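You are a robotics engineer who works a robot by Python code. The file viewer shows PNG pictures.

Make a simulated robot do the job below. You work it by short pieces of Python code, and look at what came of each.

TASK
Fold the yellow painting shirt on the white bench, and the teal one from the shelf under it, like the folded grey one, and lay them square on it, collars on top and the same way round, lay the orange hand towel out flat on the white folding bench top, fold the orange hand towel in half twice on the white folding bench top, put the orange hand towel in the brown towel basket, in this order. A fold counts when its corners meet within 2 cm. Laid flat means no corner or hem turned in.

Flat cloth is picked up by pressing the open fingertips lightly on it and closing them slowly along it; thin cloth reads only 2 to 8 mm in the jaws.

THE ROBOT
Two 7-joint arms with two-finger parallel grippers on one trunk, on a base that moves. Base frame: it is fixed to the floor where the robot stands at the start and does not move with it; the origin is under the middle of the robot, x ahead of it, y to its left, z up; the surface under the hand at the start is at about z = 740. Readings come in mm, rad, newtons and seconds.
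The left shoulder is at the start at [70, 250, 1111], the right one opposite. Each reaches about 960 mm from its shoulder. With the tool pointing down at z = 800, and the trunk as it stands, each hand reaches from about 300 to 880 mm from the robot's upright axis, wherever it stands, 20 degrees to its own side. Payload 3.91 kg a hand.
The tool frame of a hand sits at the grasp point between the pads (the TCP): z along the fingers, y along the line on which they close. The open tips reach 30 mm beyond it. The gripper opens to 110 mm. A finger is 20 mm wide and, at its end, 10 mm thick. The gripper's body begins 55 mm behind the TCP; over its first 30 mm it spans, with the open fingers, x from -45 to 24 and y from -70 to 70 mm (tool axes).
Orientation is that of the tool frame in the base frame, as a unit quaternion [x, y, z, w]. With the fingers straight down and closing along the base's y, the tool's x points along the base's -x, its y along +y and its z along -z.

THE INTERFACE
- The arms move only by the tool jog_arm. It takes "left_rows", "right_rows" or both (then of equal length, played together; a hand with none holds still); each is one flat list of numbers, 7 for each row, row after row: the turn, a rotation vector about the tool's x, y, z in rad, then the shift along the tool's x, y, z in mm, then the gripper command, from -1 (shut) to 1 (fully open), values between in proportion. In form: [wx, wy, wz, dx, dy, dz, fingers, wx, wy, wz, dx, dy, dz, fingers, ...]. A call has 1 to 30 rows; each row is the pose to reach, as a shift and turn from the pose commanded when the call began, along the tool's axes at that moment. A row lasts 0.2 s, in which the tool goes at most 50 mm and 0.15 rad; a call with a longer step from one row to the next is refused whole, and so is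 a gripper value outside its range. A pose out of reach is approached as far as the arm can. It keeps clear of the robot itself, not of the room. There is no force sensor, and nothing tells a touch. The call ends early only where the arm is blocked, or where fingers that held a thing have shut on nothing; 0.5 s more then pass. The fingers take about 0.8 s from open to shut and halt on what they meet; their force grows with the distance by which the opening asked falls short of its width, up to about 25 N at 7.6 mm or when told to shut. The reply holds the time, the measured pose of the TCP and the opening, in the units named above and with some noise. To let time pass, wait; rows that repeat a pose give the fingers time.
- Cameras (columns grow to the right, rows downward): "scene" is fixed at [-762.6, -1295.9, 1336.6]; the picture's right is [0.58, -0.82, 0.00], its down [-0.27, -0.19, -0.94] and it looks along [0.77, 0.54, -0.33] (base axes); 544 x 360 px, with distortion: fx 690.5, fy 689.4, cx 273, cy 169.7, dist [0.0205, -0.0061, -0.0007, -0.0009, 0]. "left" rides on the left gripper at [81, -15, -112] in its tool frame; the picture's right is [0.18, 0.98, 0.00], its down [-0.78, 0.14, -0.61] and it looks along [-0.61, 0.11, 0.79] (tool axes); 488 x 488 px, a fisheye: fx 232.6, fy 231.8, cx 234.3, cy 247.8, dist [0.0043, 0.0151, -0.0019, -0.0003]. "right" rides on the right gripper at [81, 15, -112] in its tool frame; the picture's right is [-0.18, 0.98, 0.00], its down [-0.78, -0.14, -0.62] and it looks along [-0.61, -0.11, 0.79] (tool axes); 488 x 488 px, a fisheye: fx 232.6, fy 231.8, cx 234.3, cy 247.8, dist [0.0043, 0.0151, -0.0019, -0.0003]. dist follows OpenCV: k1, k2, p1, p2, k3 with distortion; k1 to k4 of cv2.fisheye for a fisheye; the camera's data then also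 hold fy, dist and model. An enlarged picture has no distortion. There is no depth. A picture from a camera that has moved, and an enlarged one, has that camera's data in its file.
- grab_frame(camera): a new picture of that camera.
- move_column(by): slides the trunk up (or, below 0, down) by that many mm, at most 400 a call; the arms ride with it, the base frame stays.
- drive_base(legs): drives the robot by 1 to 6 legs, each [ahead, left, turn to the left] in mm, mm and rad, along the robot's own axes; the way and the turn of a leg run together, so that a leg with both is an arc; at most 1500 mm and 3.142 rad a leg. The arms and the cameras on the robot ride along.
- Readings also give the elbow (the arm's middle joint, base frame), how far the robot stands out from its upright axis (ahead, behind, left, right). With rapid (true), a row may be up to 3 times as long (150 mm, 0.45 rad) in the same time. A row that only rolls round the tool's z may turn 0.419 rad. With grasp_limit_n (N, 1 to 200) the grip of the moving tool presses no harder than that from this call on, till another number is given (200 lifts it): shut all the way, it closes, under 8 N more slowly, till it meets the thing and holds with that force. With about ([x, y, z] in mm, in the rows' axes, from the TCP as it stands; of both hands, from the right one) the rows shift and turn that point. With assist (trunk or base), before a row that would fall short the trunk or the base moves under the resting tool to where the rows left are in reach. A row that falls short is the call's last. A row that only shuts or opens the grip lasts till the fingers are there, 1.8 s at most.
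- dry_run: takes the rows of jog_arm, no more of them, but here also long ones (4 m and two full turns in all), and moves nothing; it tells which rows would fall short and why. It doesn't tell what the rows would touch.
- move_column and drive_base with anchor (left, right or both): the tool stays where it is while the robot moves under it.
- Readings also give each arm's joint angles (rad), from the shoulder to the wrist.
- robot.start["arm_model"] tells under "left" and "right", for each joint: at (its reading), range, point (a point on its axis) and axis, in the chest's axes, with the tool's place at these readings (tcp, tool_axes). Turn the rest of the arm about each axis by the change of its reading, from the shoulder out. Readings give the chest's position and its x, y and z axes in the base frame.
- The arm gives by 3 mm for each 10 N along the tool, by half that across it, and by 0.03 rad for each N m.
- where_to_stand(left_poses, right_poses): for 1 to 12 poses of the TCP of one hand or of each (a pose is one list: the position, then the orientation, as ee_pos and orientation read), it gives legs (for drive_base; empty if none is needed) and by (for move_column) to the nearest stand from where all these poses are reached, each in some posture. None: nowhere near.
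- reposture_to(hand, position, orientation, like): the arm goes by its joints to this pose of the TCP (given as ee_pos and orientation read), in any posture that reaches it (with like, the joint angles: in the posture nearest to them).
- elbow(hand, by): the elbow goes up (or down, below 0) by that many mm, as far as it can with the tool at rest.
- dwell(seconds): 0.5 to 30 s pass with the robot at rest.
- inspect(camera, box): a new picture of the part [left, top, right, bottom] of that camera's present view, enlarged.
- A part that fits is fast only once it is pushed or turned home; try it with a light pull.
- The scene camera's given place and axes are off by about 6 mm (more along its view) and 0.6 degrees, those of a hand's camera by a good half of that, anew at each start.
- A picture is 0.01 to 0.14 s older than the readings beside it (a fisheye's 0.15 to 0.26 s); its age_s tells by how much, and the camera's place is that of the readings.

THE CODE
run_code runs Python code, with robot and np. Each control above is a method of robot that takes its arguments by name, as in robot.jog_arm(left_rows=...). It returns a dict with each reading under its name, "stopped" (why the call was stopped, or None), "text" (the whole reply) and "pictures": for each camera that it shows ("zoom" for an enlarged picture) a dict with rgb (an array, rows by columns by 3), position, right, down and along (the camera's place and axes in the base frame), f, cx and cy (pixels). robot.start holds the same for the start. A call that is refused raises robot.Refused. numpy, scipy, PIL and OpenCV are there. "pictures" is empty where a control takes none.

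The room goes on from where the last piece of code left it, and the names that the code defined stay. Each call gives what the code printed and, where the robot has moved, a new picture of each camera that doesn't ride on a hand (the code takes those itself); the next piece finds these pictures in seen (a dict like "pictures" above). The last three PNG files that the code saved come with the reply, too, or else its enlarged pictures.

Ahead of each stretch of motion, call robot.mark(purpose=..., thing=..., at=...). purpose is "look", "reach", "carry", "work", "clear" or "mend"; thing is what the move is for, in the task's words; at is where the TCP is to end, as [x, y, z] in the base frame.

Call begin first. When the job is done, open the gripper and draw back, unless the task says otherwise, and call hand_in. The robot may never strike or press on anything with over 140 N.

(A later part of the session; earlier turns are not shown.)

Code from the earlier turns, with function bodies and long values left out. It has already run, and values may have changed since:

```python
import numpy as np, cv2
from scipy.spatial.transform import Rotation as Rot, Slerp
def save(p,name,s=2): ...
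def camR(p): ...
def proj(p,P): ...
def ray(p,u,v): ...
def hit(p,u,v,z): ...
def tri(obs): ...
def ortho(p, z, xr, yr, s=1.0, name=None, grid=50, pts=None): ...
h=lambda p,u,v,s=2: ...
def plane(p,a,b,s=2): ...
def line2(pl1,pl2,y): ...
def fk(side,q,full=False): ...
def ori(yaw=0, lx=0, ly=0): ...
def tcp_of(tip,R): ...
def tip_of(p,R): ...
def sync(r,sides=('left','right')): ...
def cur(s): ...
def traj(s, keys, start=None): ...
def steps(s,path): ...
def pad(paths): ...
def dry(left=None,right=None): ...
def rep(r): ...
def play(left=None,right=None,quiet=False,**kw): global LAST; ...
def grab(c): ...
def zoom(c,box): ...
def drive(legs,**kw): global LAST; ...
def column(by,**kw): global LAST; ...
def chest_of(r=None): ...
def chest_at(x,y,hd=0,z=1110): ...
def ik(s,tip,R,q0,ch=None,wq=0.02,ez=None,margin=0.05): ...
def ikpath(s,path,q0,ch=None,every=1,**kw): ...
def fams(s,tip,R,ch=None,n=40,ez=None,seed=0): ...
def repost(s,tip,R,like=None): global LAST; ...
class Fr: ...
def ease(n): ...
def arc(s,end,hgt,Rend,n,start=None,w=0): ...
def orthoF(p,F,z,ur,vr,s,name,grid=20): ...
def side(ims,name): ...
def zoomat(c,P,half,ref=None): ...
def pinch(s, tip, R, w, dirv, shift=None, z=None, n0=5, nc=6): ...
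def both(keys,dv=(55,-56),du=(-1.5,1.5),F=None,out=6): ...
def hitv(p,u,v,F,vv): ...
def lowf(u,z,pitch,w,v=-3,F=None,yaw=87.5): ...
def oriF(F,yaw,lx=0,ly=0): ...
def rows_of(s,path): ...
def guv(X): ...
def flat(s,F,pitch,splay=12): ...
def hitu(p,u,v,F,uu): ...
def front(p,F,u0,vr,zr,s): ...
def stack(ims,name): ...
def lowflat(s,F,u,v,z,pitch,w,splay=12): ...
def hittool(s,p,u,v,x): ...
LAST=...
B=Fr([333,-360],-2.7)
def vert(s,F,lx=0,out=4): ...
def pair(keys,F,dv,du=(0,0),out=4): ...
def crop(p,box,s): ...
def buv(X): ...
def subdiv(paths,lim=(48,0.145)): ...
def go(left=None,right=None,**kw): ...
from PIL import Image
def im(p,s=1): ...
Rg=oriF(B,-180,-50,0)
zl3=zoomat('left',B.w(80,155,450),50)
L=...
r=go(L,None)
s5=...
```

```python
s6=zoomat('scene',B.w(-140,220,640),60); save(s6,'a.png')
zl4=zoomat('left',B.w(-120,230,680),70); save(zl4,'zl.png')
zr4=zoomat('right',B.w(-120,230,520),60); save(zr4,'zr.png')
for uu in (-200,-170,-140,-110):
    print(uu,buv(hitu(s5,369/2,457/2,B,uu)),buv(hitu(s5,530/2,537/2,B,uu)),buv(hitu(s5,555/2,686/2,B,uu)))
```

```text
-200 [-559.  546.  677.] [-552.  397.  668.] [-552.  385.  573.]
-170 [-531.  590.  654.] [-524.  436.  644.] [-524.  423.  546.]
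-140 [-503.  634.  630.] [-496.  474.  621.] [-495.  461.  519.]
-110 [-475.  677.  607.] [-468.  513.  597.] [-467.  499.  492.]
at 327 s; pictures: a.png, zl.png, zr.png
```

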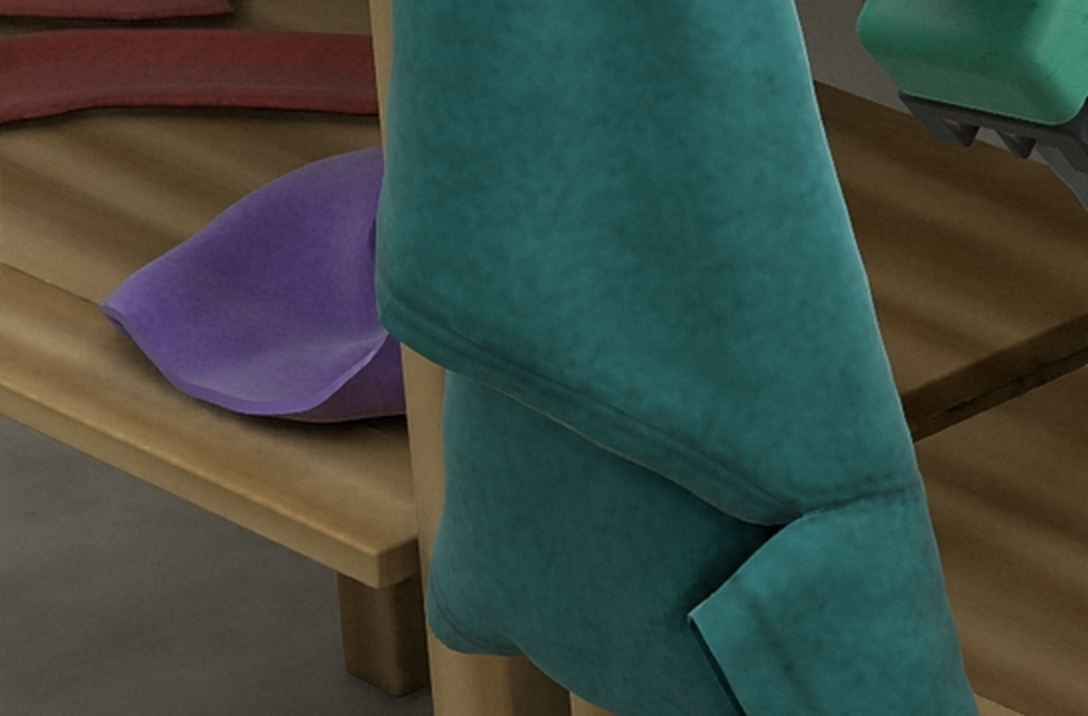

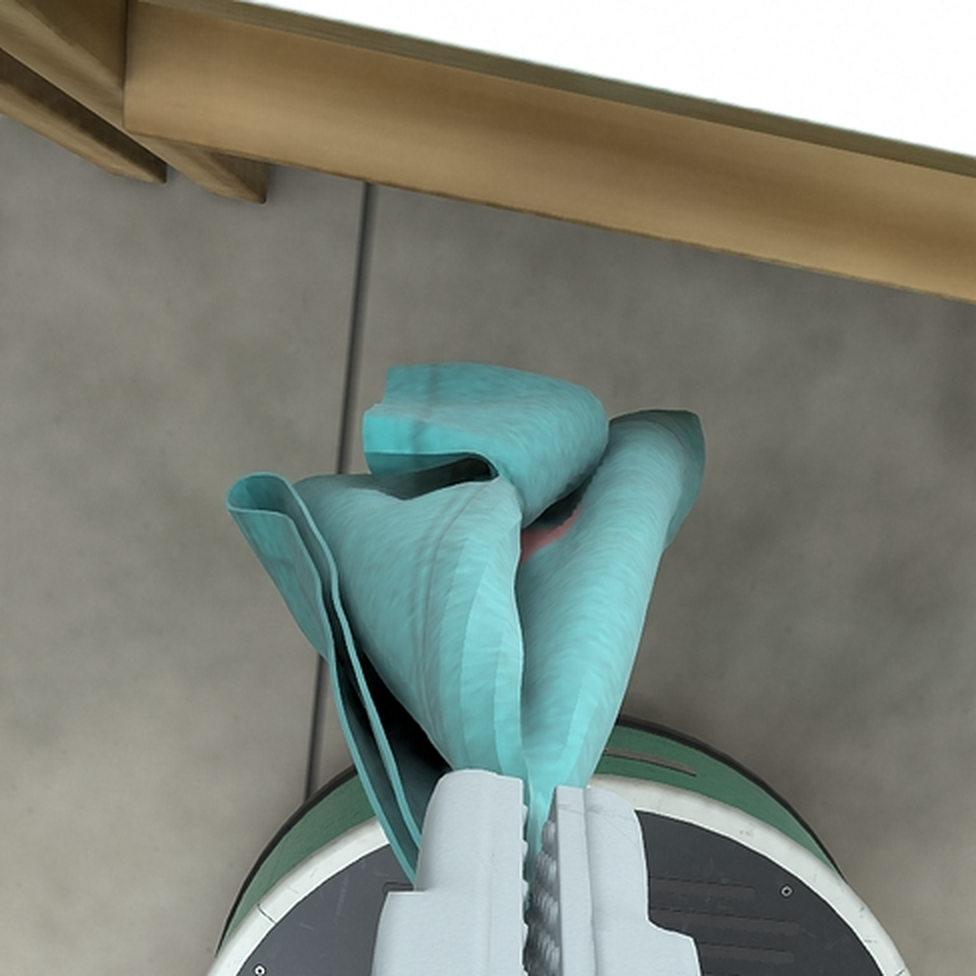

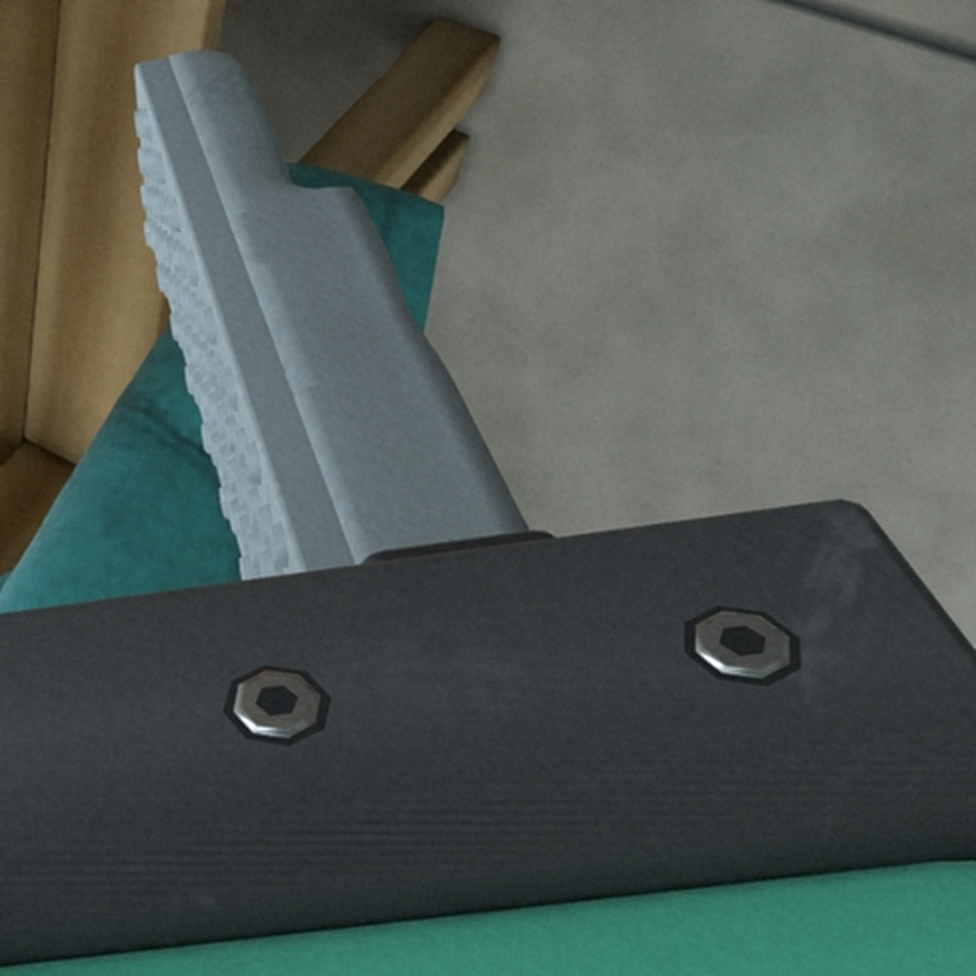

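```python
tipL=cur('left')[0]
def on_sphere(p,u,v,c,R_):
    o=np.array(p['position'],float); X=hit(p,u/2,v/2,o[2]-100); d=(X-o)/np.linalg.norm(X-o)
    bq=d@(o-c); t=-bq+np.sqrt(bq*bq-((o-c)@(o-c)-R_**2)); return o+t*d
for nm,(u,v) in dict(corner=(240,485),corner2=(232,510),mid=(335,640)).items():
    print(nm,[buv(on_sphere(zl4,u,v,tipL,R_)) for R_ in (200,260,285)])
print(buv(tipL))
# wrap point seen by scene
for vv in (200,230,260): print(buv(hitv(s6,380/2,318/2,B,vv)) if False else B.uv(hitv(s6,380/2,318/2,B,vv)))
print(hitv(s6,380/2,318/2,B,230), hitv(s6,790/2,520/2,B,200))
```

```text
corner [array([-103.,  295.,  772.]), array([-109.,  304.,  711.]), array([-111.,  308.,  686.])]
corner2 [array([-109.,  297.,  772.]), array([-116.,  306.,  711.]), array([-119.,  310.,  686.])]
mid [array([-137.,  269.,  765.]), array([-148.,  274.,  705.]), array([-153.,  275.,  681.])]
[-120.  230.  960.]
[-561.2969049   534.15227083]
[-541.29759039  565.12875532]
[-521.29827588  596.10523981]
[-181.07547253  230.          664.30968865] [-80.44654726 200.         576.70349978]
at 327 s; pictures: none, as the robot has not moved
```

```python
def hp(F,head,pitch,yaw=0):
    # fingers along heading (deg, in F) and pitch below horizontal; yaw 0 = camera below, 180 = on top
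    return Rot.from_euler('z',F.deg+head,degrees=True)*ori(yaw,-(90-pitch),0)
robot.mark(purpose='reach',thing='teal shirt',at=list(map(float,B.w(-110,140,700).round())))
L=traj('left',[(7,B.w(-110,230,965),oriF(B,-88,-6,0),0),(7,B.w(-100,230,970),oriF(B,5,0,0),0),(2,None,None,0)])
Rp=hp(B,52,22,0)
Rr=traj('right',[(8,B.w(-130,20,745),hp(B,35,35,40),70),(8,B.w(-155,65,735),Rp,70)])
o=ikpath('left',L,np.array(LAST['left_joint angles']),every=4)
o=ikpath('right',Rr,np.array(LAST['right_joint angles']),every=3)
d=dry(L,Rr)
```

```text
0 [ 224. -125.  960.] [ 1.84  0.65 -1.66  2.19  1.59 -1.51 -1.42] e 0.0 0.000 elb [ 146.  243. 1194.] wr [ 181. -125. 1176.]
4 [ 231. -125.  963.] [ 1.85  0.63 -1.67  2.13  1.66 -1.51 -0.55] e 0.0 0.000 elb [ 148.  239. 1198.] wr [ 201. -127. 1181.]
8 [ 237. -125.  967.] [ 1.88  0.62 -1.7   2.07  1.74 -1.5   0.31] e 0.0 0.000 elb [ 148.  234. 1208.] wr [ 220. -128. 1186.]
12 [ 244. -126.  970.] [ 1.92  0.6  -1.75  2.01  1.82 -1.48  1.18] e 0.0 0.000 elb [ 147.  229. 1221.] wr [ 241. -128. 1190.]
15 [ 244. -126.  970.] [ 1.93  0.6  -1.77  2.01  1.85 -1.46  1.39] e 0.0 0.000 elb [ 146.  230. 1224.] wr [ 244. -125. 1190.]
0 [ 222. -364.  760.] [ 1.1   0.83 -1.74  2.38  0.26 -1.36  0.06] e 0.0 0.000 elb [  82. -764.  977.] wr [  82. -397.  926.]
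3 [ 216. -354.  754.] [ 0.99  0.9  -1.69  2.39  0.12 -1.18  0.25] e 0.0 0.000 elb [  50. -783.  962.] wr [  72. -418.  908.]
6 [ 207. -339.  747.] [ 0.84  0.93 -1.64  2.37 -0.07 -1.03  0.49] e 0.0 0.000 elb [  20. -792.  940.] wr [  57. -428.  881.]
9 [ 198. -321.  742.] [ 0.73  0.95 -1.57  2.35 -0.18 -0.86  0.71] e 0.0 0.000 elb [  -2. -796.  924.] wr [  51. -435.  861.]
12 [ 187. -299.  737.] [ 0.62  0.94 -1.5   2.31 -0.27 -0.7   0.92] e 0.0 0.000 elb [ -22. -793.  905.] wr [  48. -435.  841.]
15 [ 181. -288.  735.] [ 0.47  0.93 -1.37  2.26 -0.39 -0.51  1.14] e 0.0 0.000 elb [ -52. -793.  885.] wr [  48. -442.  817.]
rows 16 {'left': [2.588, 0.232], 'right': [7.803, 0.089]}
every row is in reach
at 327 s; pictures: scene
```

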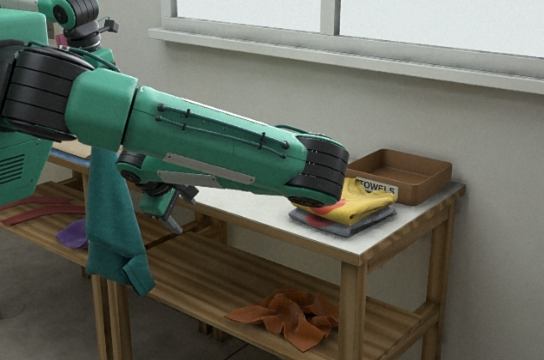

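```python
r=go(L,Rr)
if r is not None:
    pl=grab('left'); pr=grab('right'); side([im(pl,1.5),im(pr,1.5)],'lr.png')
    Pc=B.w(-100,152,696)
    zl4=zoomat('left',Pc,60); zr4=zoomat('right',Pc,90); side([im(zl4,1.5),im(zr4,1.5)],'z.png')
    s5=zoomat('scene',Pc,90); save(s5,'a.png')
```

```text
rows 30 {'left': [1.297, 0.116], 'right': [3.933, 0.081]}
every row is in reach
left tip [ 244.3 -125.5  969.6] err [ 0.4  0.  -0.4] rot err 0.006 w 2.4 q [ 1.92  0.61 -1.76  2.01  1.84 -1.47  1.4 ] elb [ 144.  231. 1223.]
right tip [ 181.1 -289.3  734.6] err [-0.1 -1.5 -0.4] rot err 0.007 w 69.6 q [ 0.48  0.94 -1.38  2.26 -0.38 -0.52  1.14] elb [ -51. -795.  887.]
t 333.9 base [-240.7, -236.1, 0.011] chest [-239.0, -235.8, 1109.3] stopped None
at 334 s; pictures: scene, lr.png, z.png, a.png
```

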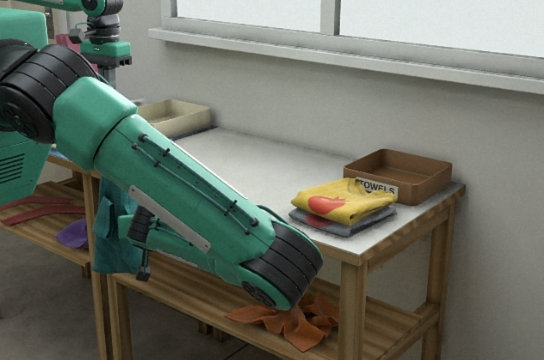

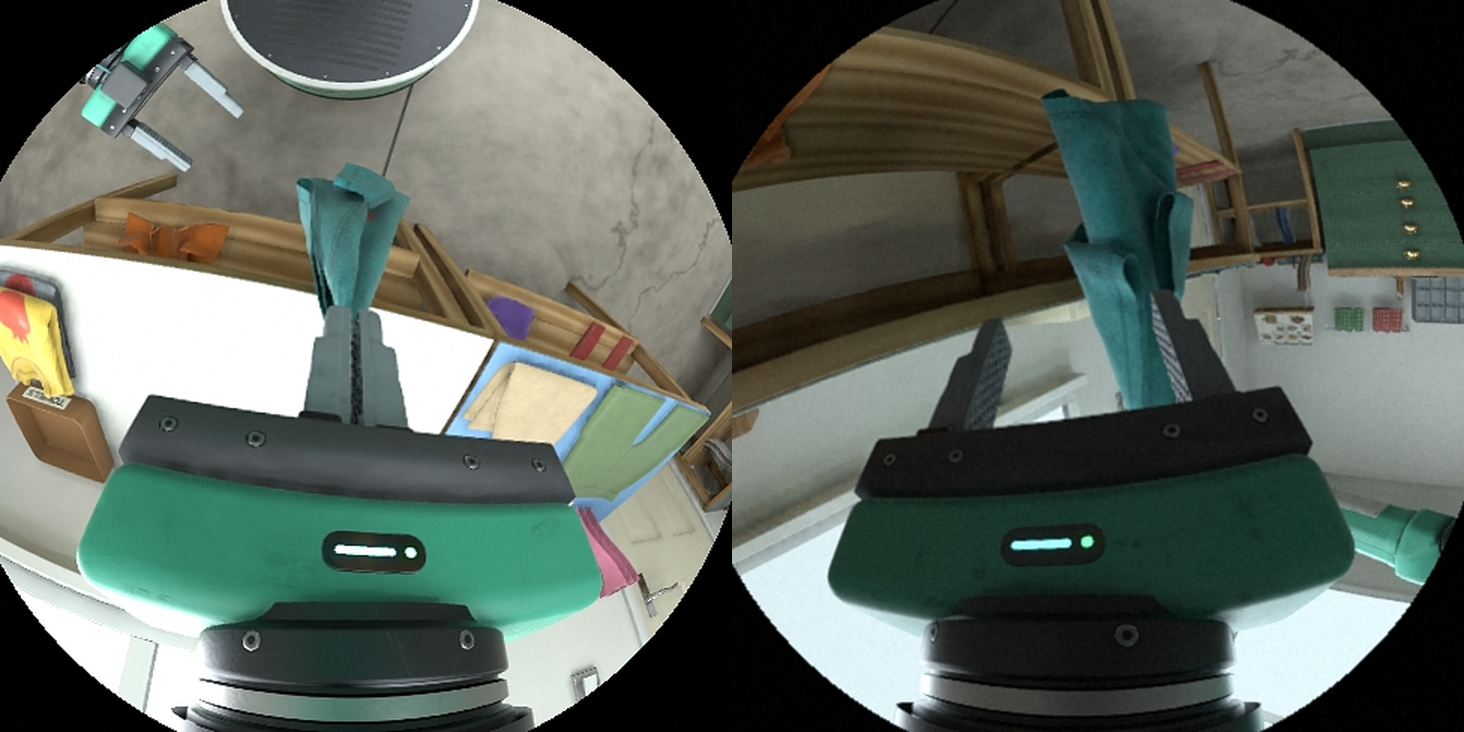

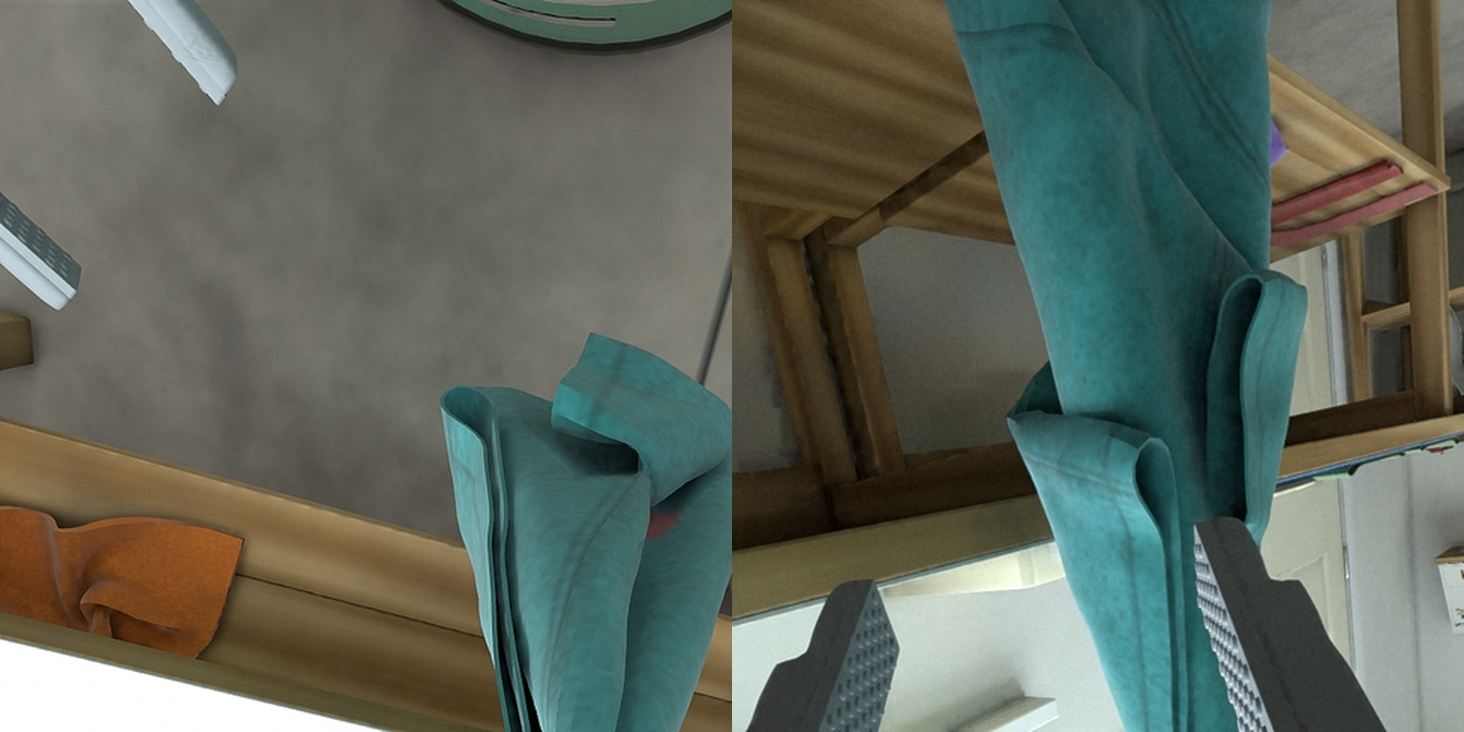

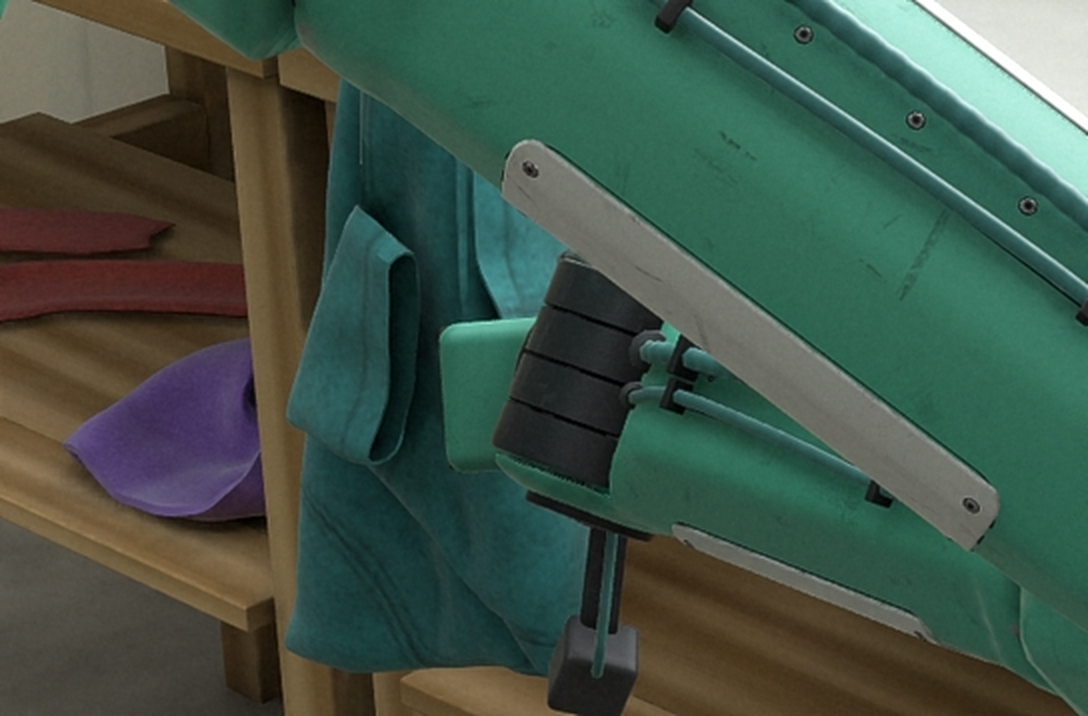

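```python
X,e=tri([h(zl4,452,390,1.5),h(zr4,1152-732,440,1.5)]); print(buv(X),e)
Xc=X
X,e=tri([h(zl4,590,335,1.5),h(zr4,1262-732,272,1.5)]); print('cuff',buv(X),e)
orthoF(zl4,B,float(Xc[2]),(-190,-30),(130,290),5,'o.png',grid=10)
zr5=zoomat('right',Xc,40); save(zr5,'zr.png')
tip,R,w=cur('right')
for sy in (-35,35):
    P=tip+R.apply([-10,sy,0]); print(buv(P),np.round(proj(zl4,P)*1.5))
```

```text
[-121.  164.  701.] [1.2, 1.2]
cuff [-146.  209.  653.] [3.5, 3.5]
[-125.   46.  744.] [ 67. 281.]
[-180.   90.  744.] [209. 102.]
at 334 s; pictures: o.png, zr.png
```

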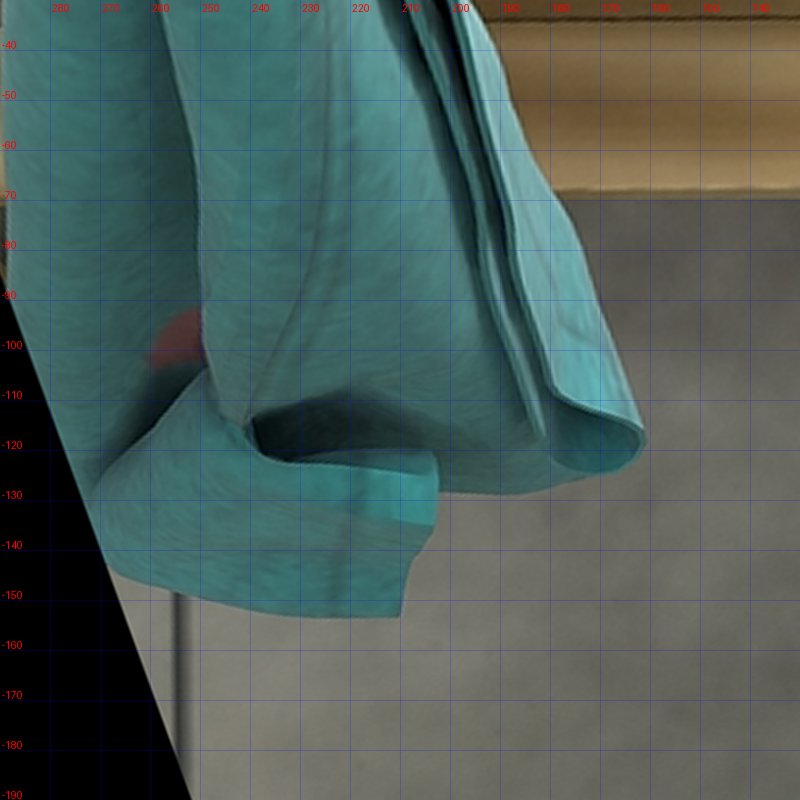

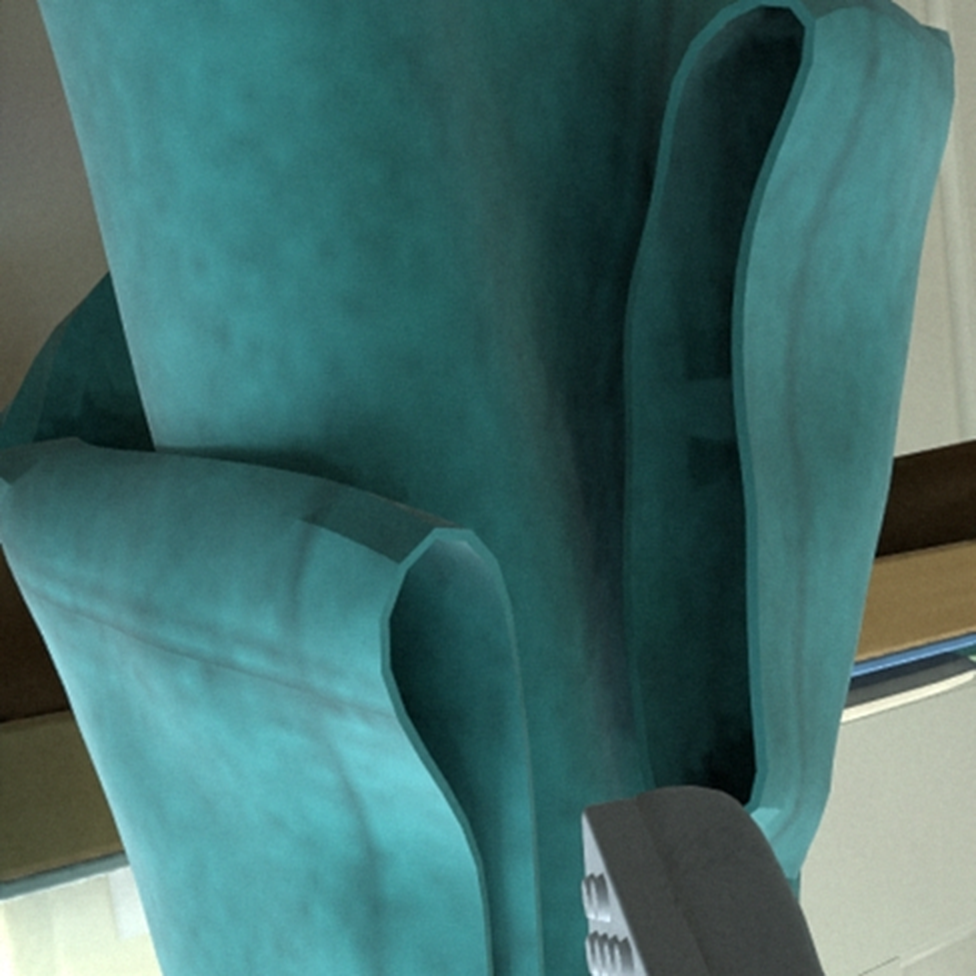

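```python
from PIL import ImageDraw
zl5=zoomat('left',B.w(-112,178,725),22)
I=im(zl5,2); D=ImageDraw.Draw(I)
def rayp(p,u,v,s=2):
    o=np.array(p['position'],float); X=hit(p,u/s,v/s,o[2]+100); d=(X-o)/np.linalg.norm(X-o)
    if d@np.array(p['along'])<0: d=-d
    return o,d
for (u,v),col in (((392,712),'red'),((525,690),'yellow'),((450,532),'blue'),((485,880),'orange'),((540,880),'white'),((200,650),'magenta')):
    o,d=rayp(zr5,u,v)
    for t in range(190,290,5):
        P=o+t*d; q=np.array(proj(zl5,P))*2; D.ellipse([q[0]-2,q[1]-2,q[0]+2,q[1]+2],fill=col)
        if t%20==0: D.text((q[0]+4,q[1]),str(t),fill=col)
    print(col,[buv(o+t*d) for t in (220,240,260)])
I.save('a.png')
```

```text
red [array([-138.,  125.,  717.]), array([-126.,  141.,  717.]), array([-115.,  157.,  718.])]
yellow [array([-148.,  131.,  717.]), array([-137.,  148.,  718.]), array([-126.,  165.,  718.])]
blue [array([-144.,  129.,  703.]), array([-133.,  145.,  702.]), array([-122.,  162.,  701.])]
orange [array([-144.,  128.,  733.]), array([-133.,  144.,  735.]), array([-122.,  161.,  736.])]
white [array([-148.,  130.,  734.]), array([-137.,  147.,  735.]), array([-126.,  164.,  737.])]
magenta [array([-125.,  115.,  709.]), array([-113.,  131.,  709.]), array([-100.,  146.,  708.])]
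at 334 s; pictures: a.png
```

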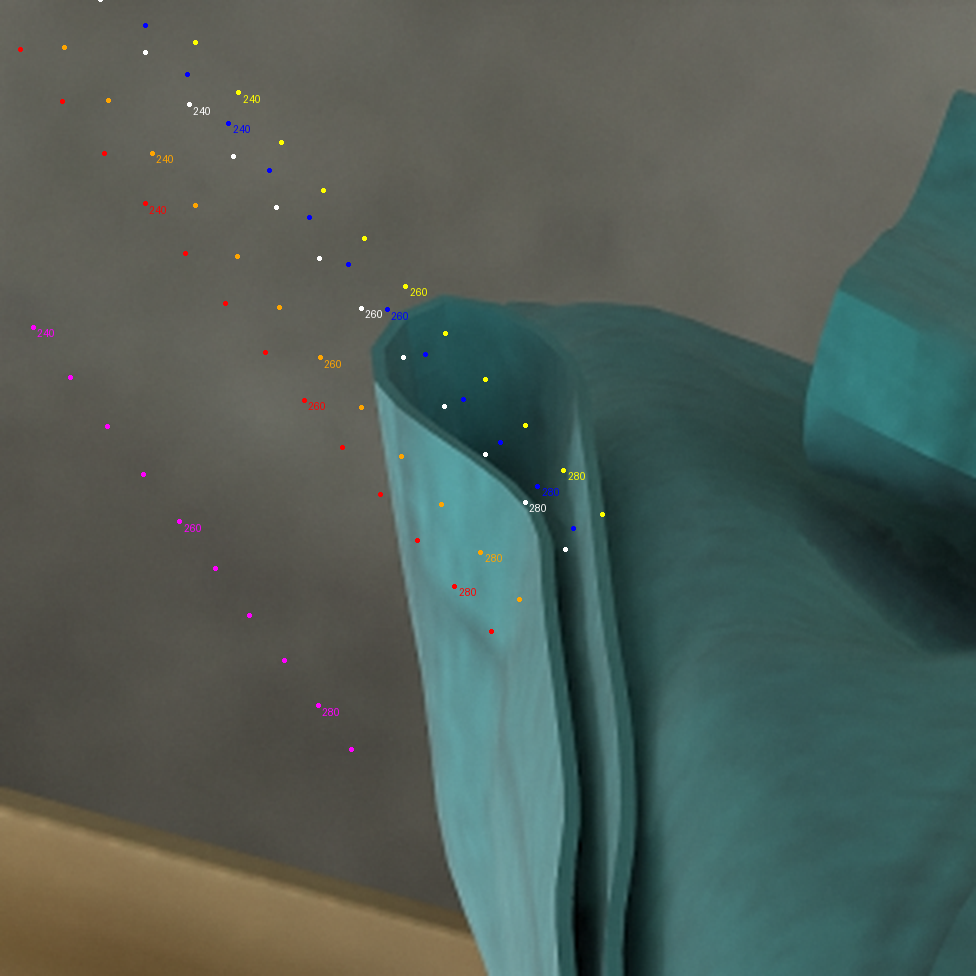

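```python
Rq=hp(B,38,18,0); f=Rq.apply([0,0,1]); yl=Rq.apply([0,1,0]); print(f.round(2),yl.round(2))
M=B.w(-87.5,165,718)
L=traj('left',[(5,None,oriF(B,30,0,0),0),(2,None,None,0)])
Rr=traj('right',[(7,M-28*f-yl*20,Rq,30)])
r=go(L,Rr)
if r is not None:
    zl5=zoomat('left',M-10*f,35); zr5=zoomat('right',M,45); save(zl5,'zl.png'); save(zr5,'zr.png')
```

```text
[ 0.78  0.55 -0.31] [-0.58  0.82  0.  ]
rows 7 {'left': [0.0, 0.087], 'right': [19.216, 0.036]}
every row is in reach
left tip [ 244.  -125.9  970.4] err [ 0.1 -0.3  0.4] rot err 0.005 w 2.4 q [ 1.96  0.61 -1.8   2.02  1.86 -1.44  1.82] elb [ 141.  229. 1235.]
right tip [ 242.4 -223.6  726.5] err [-0.8 -0.9 -0.1] rot err 0.006 w 30.6 q [ 0.42  0.62 -1.3   2.1  -0.52 -0.78  1.2 ] elb [ -28. -702.  805.]
t 336.5 base [-240.7, -236.1, 0.011] chest [-239.1, -235.2, 1108.7] stopped None
at 338 s; pictures: scene, zl.png, zr.png
```

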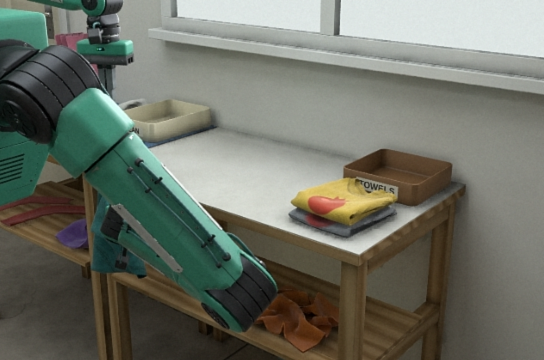

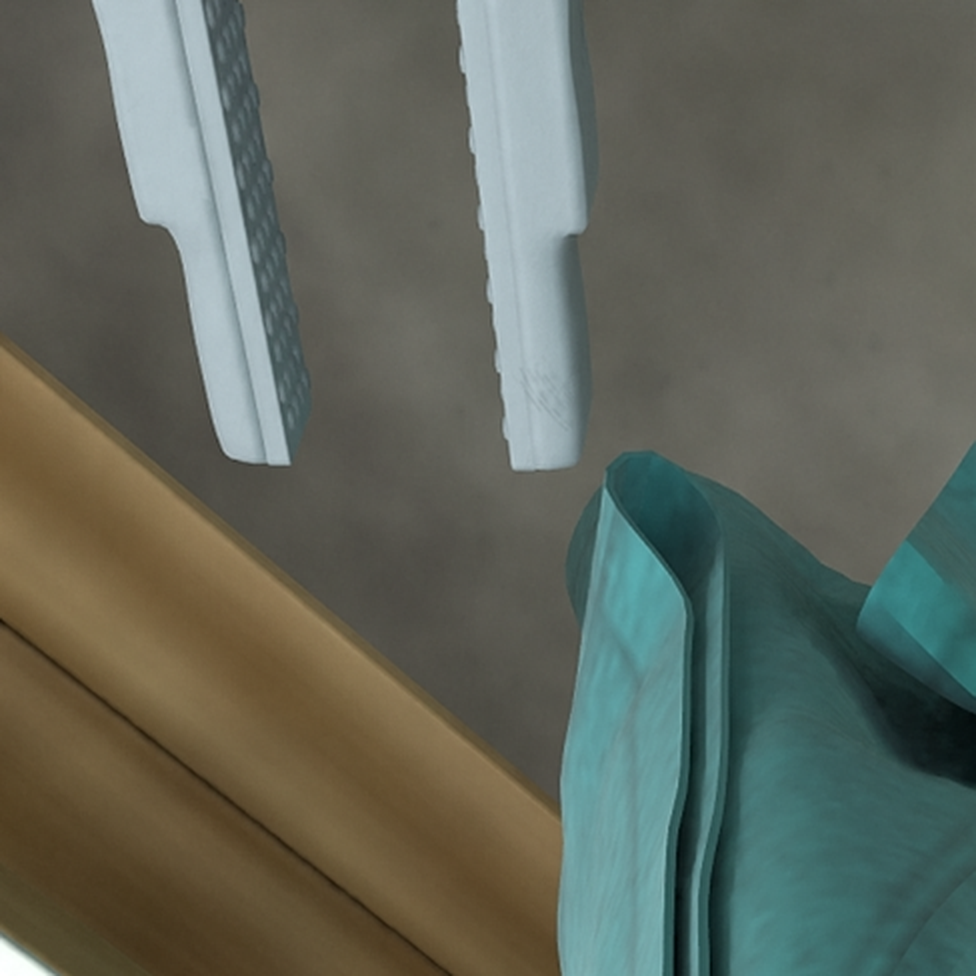

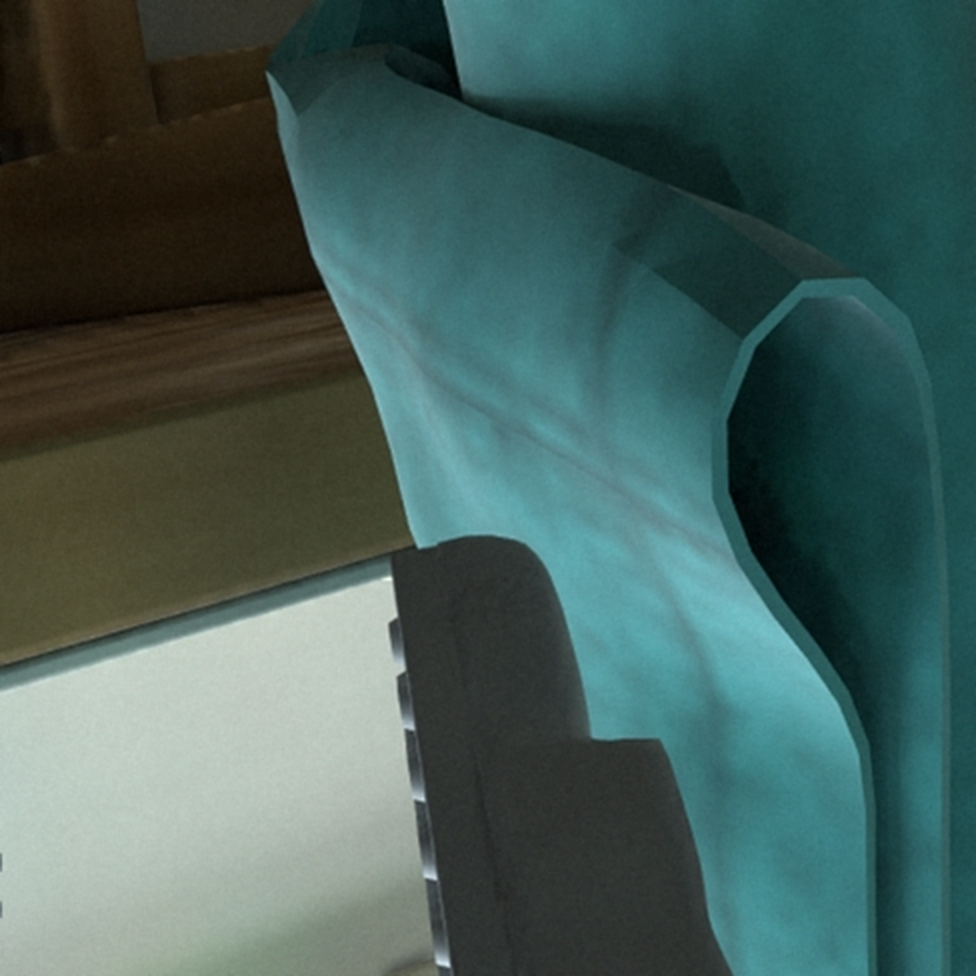

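```python
def meas(s):
    R_=Rot.from_quat(LAST[s+'_orientation']); return np.array(LAST[s+'_ee_pos'])+R_.apply([0,0,30]),R_,LAST[s+'_grip_width']
tip,R,w=meas('right')
ol=np.array([512,470])-np.array(proj(zl5,tip+R.apply([-9,w/2+0.5,0])))*2
orr=np.array([392,556])-np.array(proj(zr5,tip+R.apply([9,w/2+0.5,0])))*2
print(ol,orr)
def T(a,b):
    X,e=tri([h(zl5,*(np.array(a)-ol)),h(zr5,*(np.array(b)-orr))]); return R.inv().apply(X-tip).round(1),e
print('outer widest',T((604,478),(722,470)))
print('outer bend',T((688,600),(862,725)))
print('bottom',T((642,453),(835,285)))
print('inner',T((716,510),(935,470)))
print('seam end',T((625,512),(742,560)))
print('stitch',T((638,680),(690,650)))
```

```text
[32.05853089 34.9768792 ] [-32.5761626  -32.28299018]
outer widest (array([ 7.6, 32.9,  6.3]), [6.1, 6.1])
outer bend (array([-17.9,  45.4,  11.7]), [4.3, 4.3])
bottom (array([19.1, 39.1,  6.6]), [7.6, 7.6])
inner (array([ 4.3, 48.9,  8.4]), [5.0, 5.0])
seam end (array([-0.2, 35.5,  7.8]), [4.9, 4.9])
stitch (array([-16.6,  35.8,  24.5]), [3.1, 3.1])
at 338 s; pictures: none, as the robot has not moved
```

```python
zl6=zoomat('left',M-10*f,35); zr6=zoomat('right',M,45); side([im(zl6,1.5),im(zr6,1.5)],'z.png')
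print(np.abs(zl6['rgb'].astype(float)-zl5['rgb']).mean(),np.abs(zr6['rgb'].astype(float)-zr5['rgb']).mean())
```

```text
10.77424863387978 26.75862223416644
at 340 s; pictures: z.png
```

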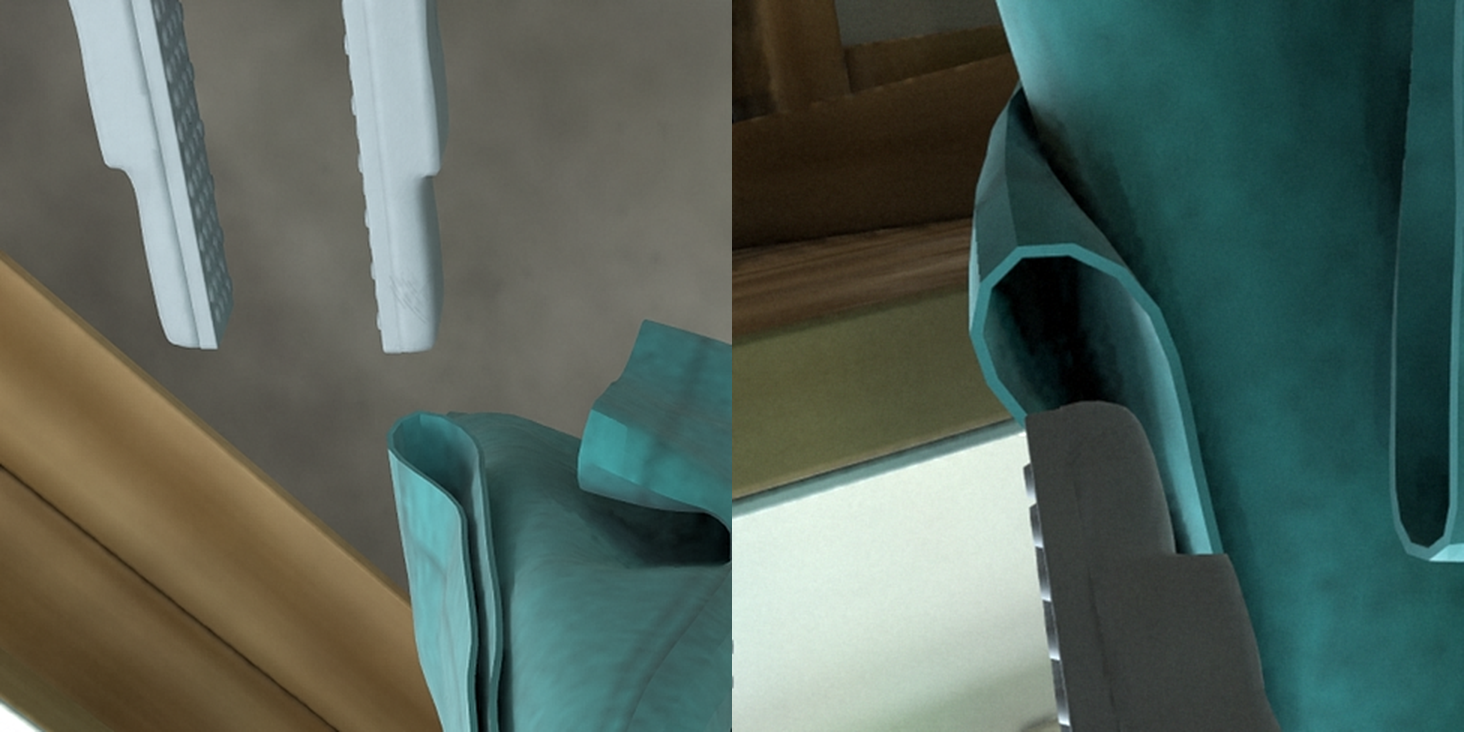

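```python
r=robot.dwell(seconds=4.0); LAST=r
ims=[]
for i in range(3):
    zl6=zoomat('left',M-10*f,35); zr6=zoomat('right',M,45); ims.append((im(zl6),im(zr6)))
O=Image.new('RGB',(488*3,976))
for i,(a,b) in enumerate(ims): O.paste(a,(488*i,0)); O.paste(b,(488*i,488))
O.save('z.png')
```

```text
at 344 s; pictures: scene, z.png
```

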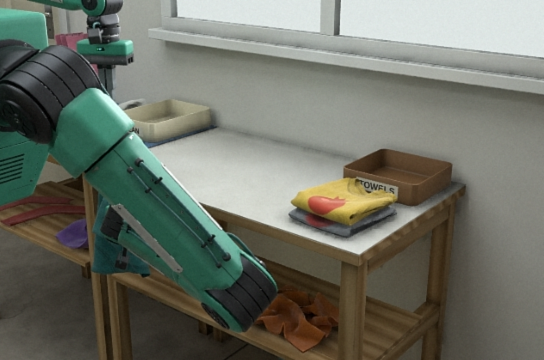

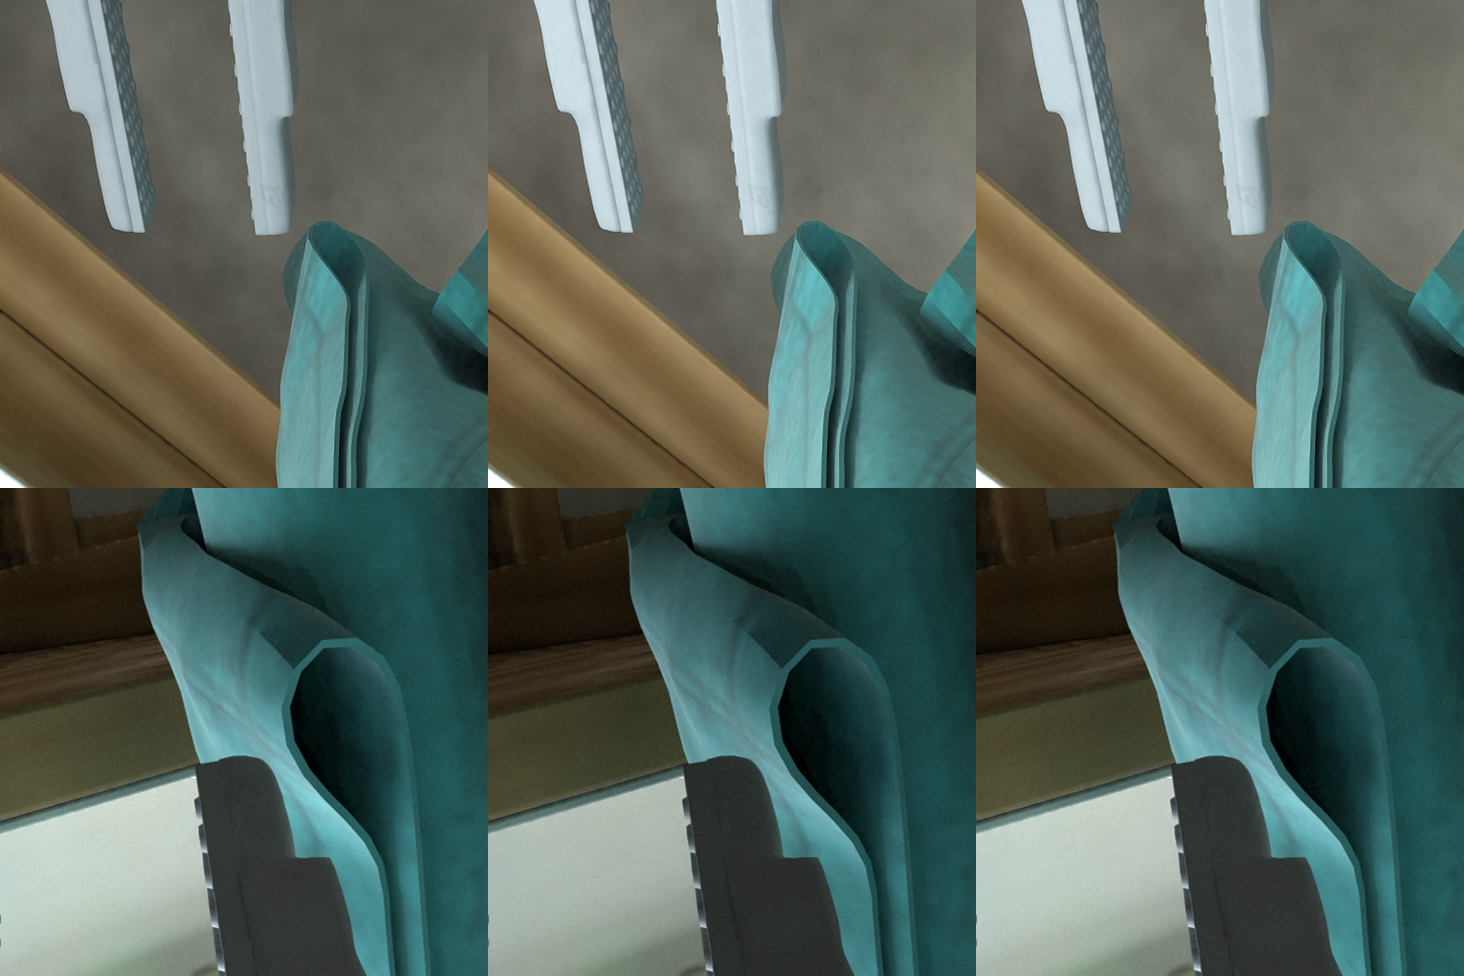

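```python
tip,R,w=meas('right'); zl5,zr5=zl6,zr6
ol=np.array([512,470])-np.array(proj(zl5,tip+R.apply([-9,w/2+0.5,0])))*2
orr=np.array([392,556])-np.array(proj(zr5,tip+R.apply([9,w/2+0.5,0])))*2
print('outer widest',T((612,474),(570,450)))
print('outer bend',T((694,596),(762,760)))
print('bottom',T((650,444),(680,305)))
print('inner',T((724,500),(812,470)))
print('seam end',T((630,505),(600,560)))
print('stitch',T((640,660),(520,620)))
print('deep',T((575,620),(400,420)))
```

```text
outer widest (array([10.7, 28.3,  7.9]), [0.6, 0.6])
outer bend (array([-19.3,  42.1,  11.4]), [0.0, 0.0])
bottom (array([20. , 34.8,  7. ]), [2.0, 2.0])
inner (array([ 5.8, 45.4,  8.8]), [0.3, 0.3])
seam end (array([ 1.8, 30.8,  8.4]), [0.3, 0.3])
stitch (array([-10.9,  29. ,  24.9]), [3.5, 3.5])
deep (array([ 6.5, 19.2, 27.3]), [1.2, 1.2])
at 344 s; pictures: none, as the robot has not moved
```

```python
t0,R0,_=cur('right')
Rr=traj('right',[(2,t0+R0.apply([5,18,0]),None,30),(4,t0+R0.apply([6,14,28]),None,30)])
r=go(None,Rr)
zl6=zoomat('left',M+5*f,35); zr6=zoomat('right',M+10*f,55); side([im(zl6,1.5),im(zr6,1.5)],'z.png')
```

```text
rows 6 {'right': [10.328, 0.0]}
every row is in reach
left tip [ 244.  -125.8  970.3] err [ 0.1 -0.2  0.3] rot err 0.005 w 2.4 q [ 1.96  0.61 -1.8   2.02  1.86 -1.44  1.82] elb [ 141.  229. 1235.]
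right tip [ 255.4 -197.2  712.2] err [ 0.1 -0.2 -0. ] rot err 0.006 w 30.6 q [ 0.42  0.54 -1.3   2.01 -0.53 -0.77  1.18] elb [ -21. -674.  790.]
t 346.0 base [-240.7, -236.1, 0.011] chest [-239.1, -235.0, 1108.7] stopped None
at 347 s; pictures: scene, z.png
```

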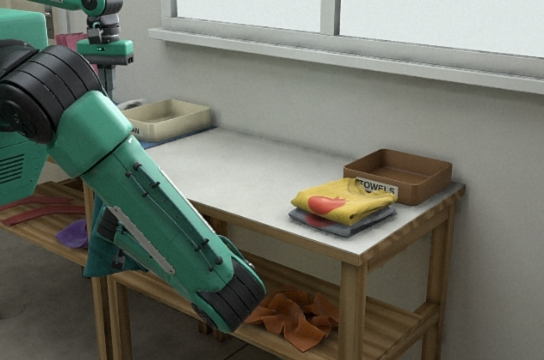

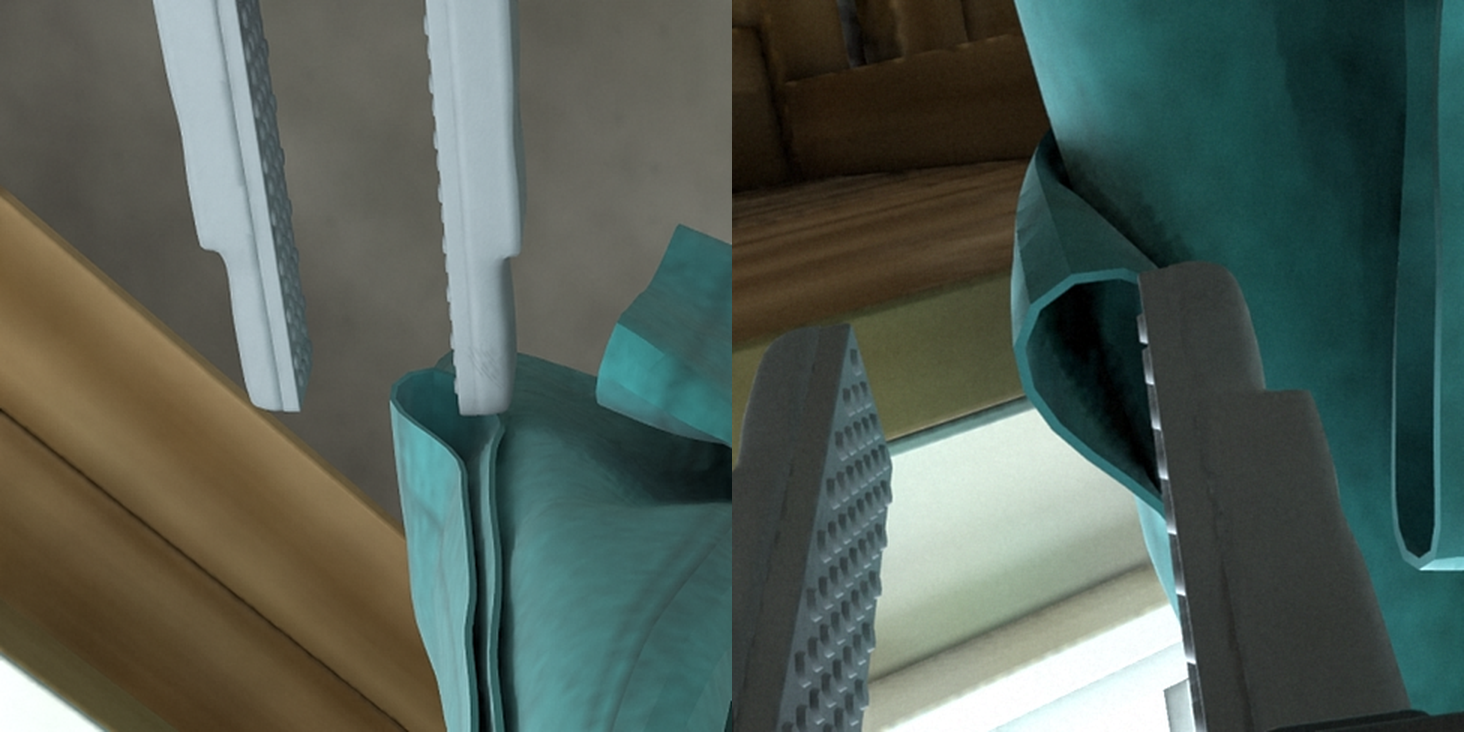

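```python
zl5=zoomat('left',M+15*f,25); zr5=zoomat('right',M+10*f,55); save(zl5,'zl.png'); save(zr5,'zr.png')
tip,R,w=meas('right')
print(np.array(proj(zl5,tip+R.apply([-9,w/2+0.5,0])))*2,np.array(proj(zr5,tip+R.apply([9,w/2+0.5,0])))*2)
```

```text
[590.20882191 399.52650598] [570.75044903 392.16814427]
at 347 s; pictures: zl.png, zr.png
```

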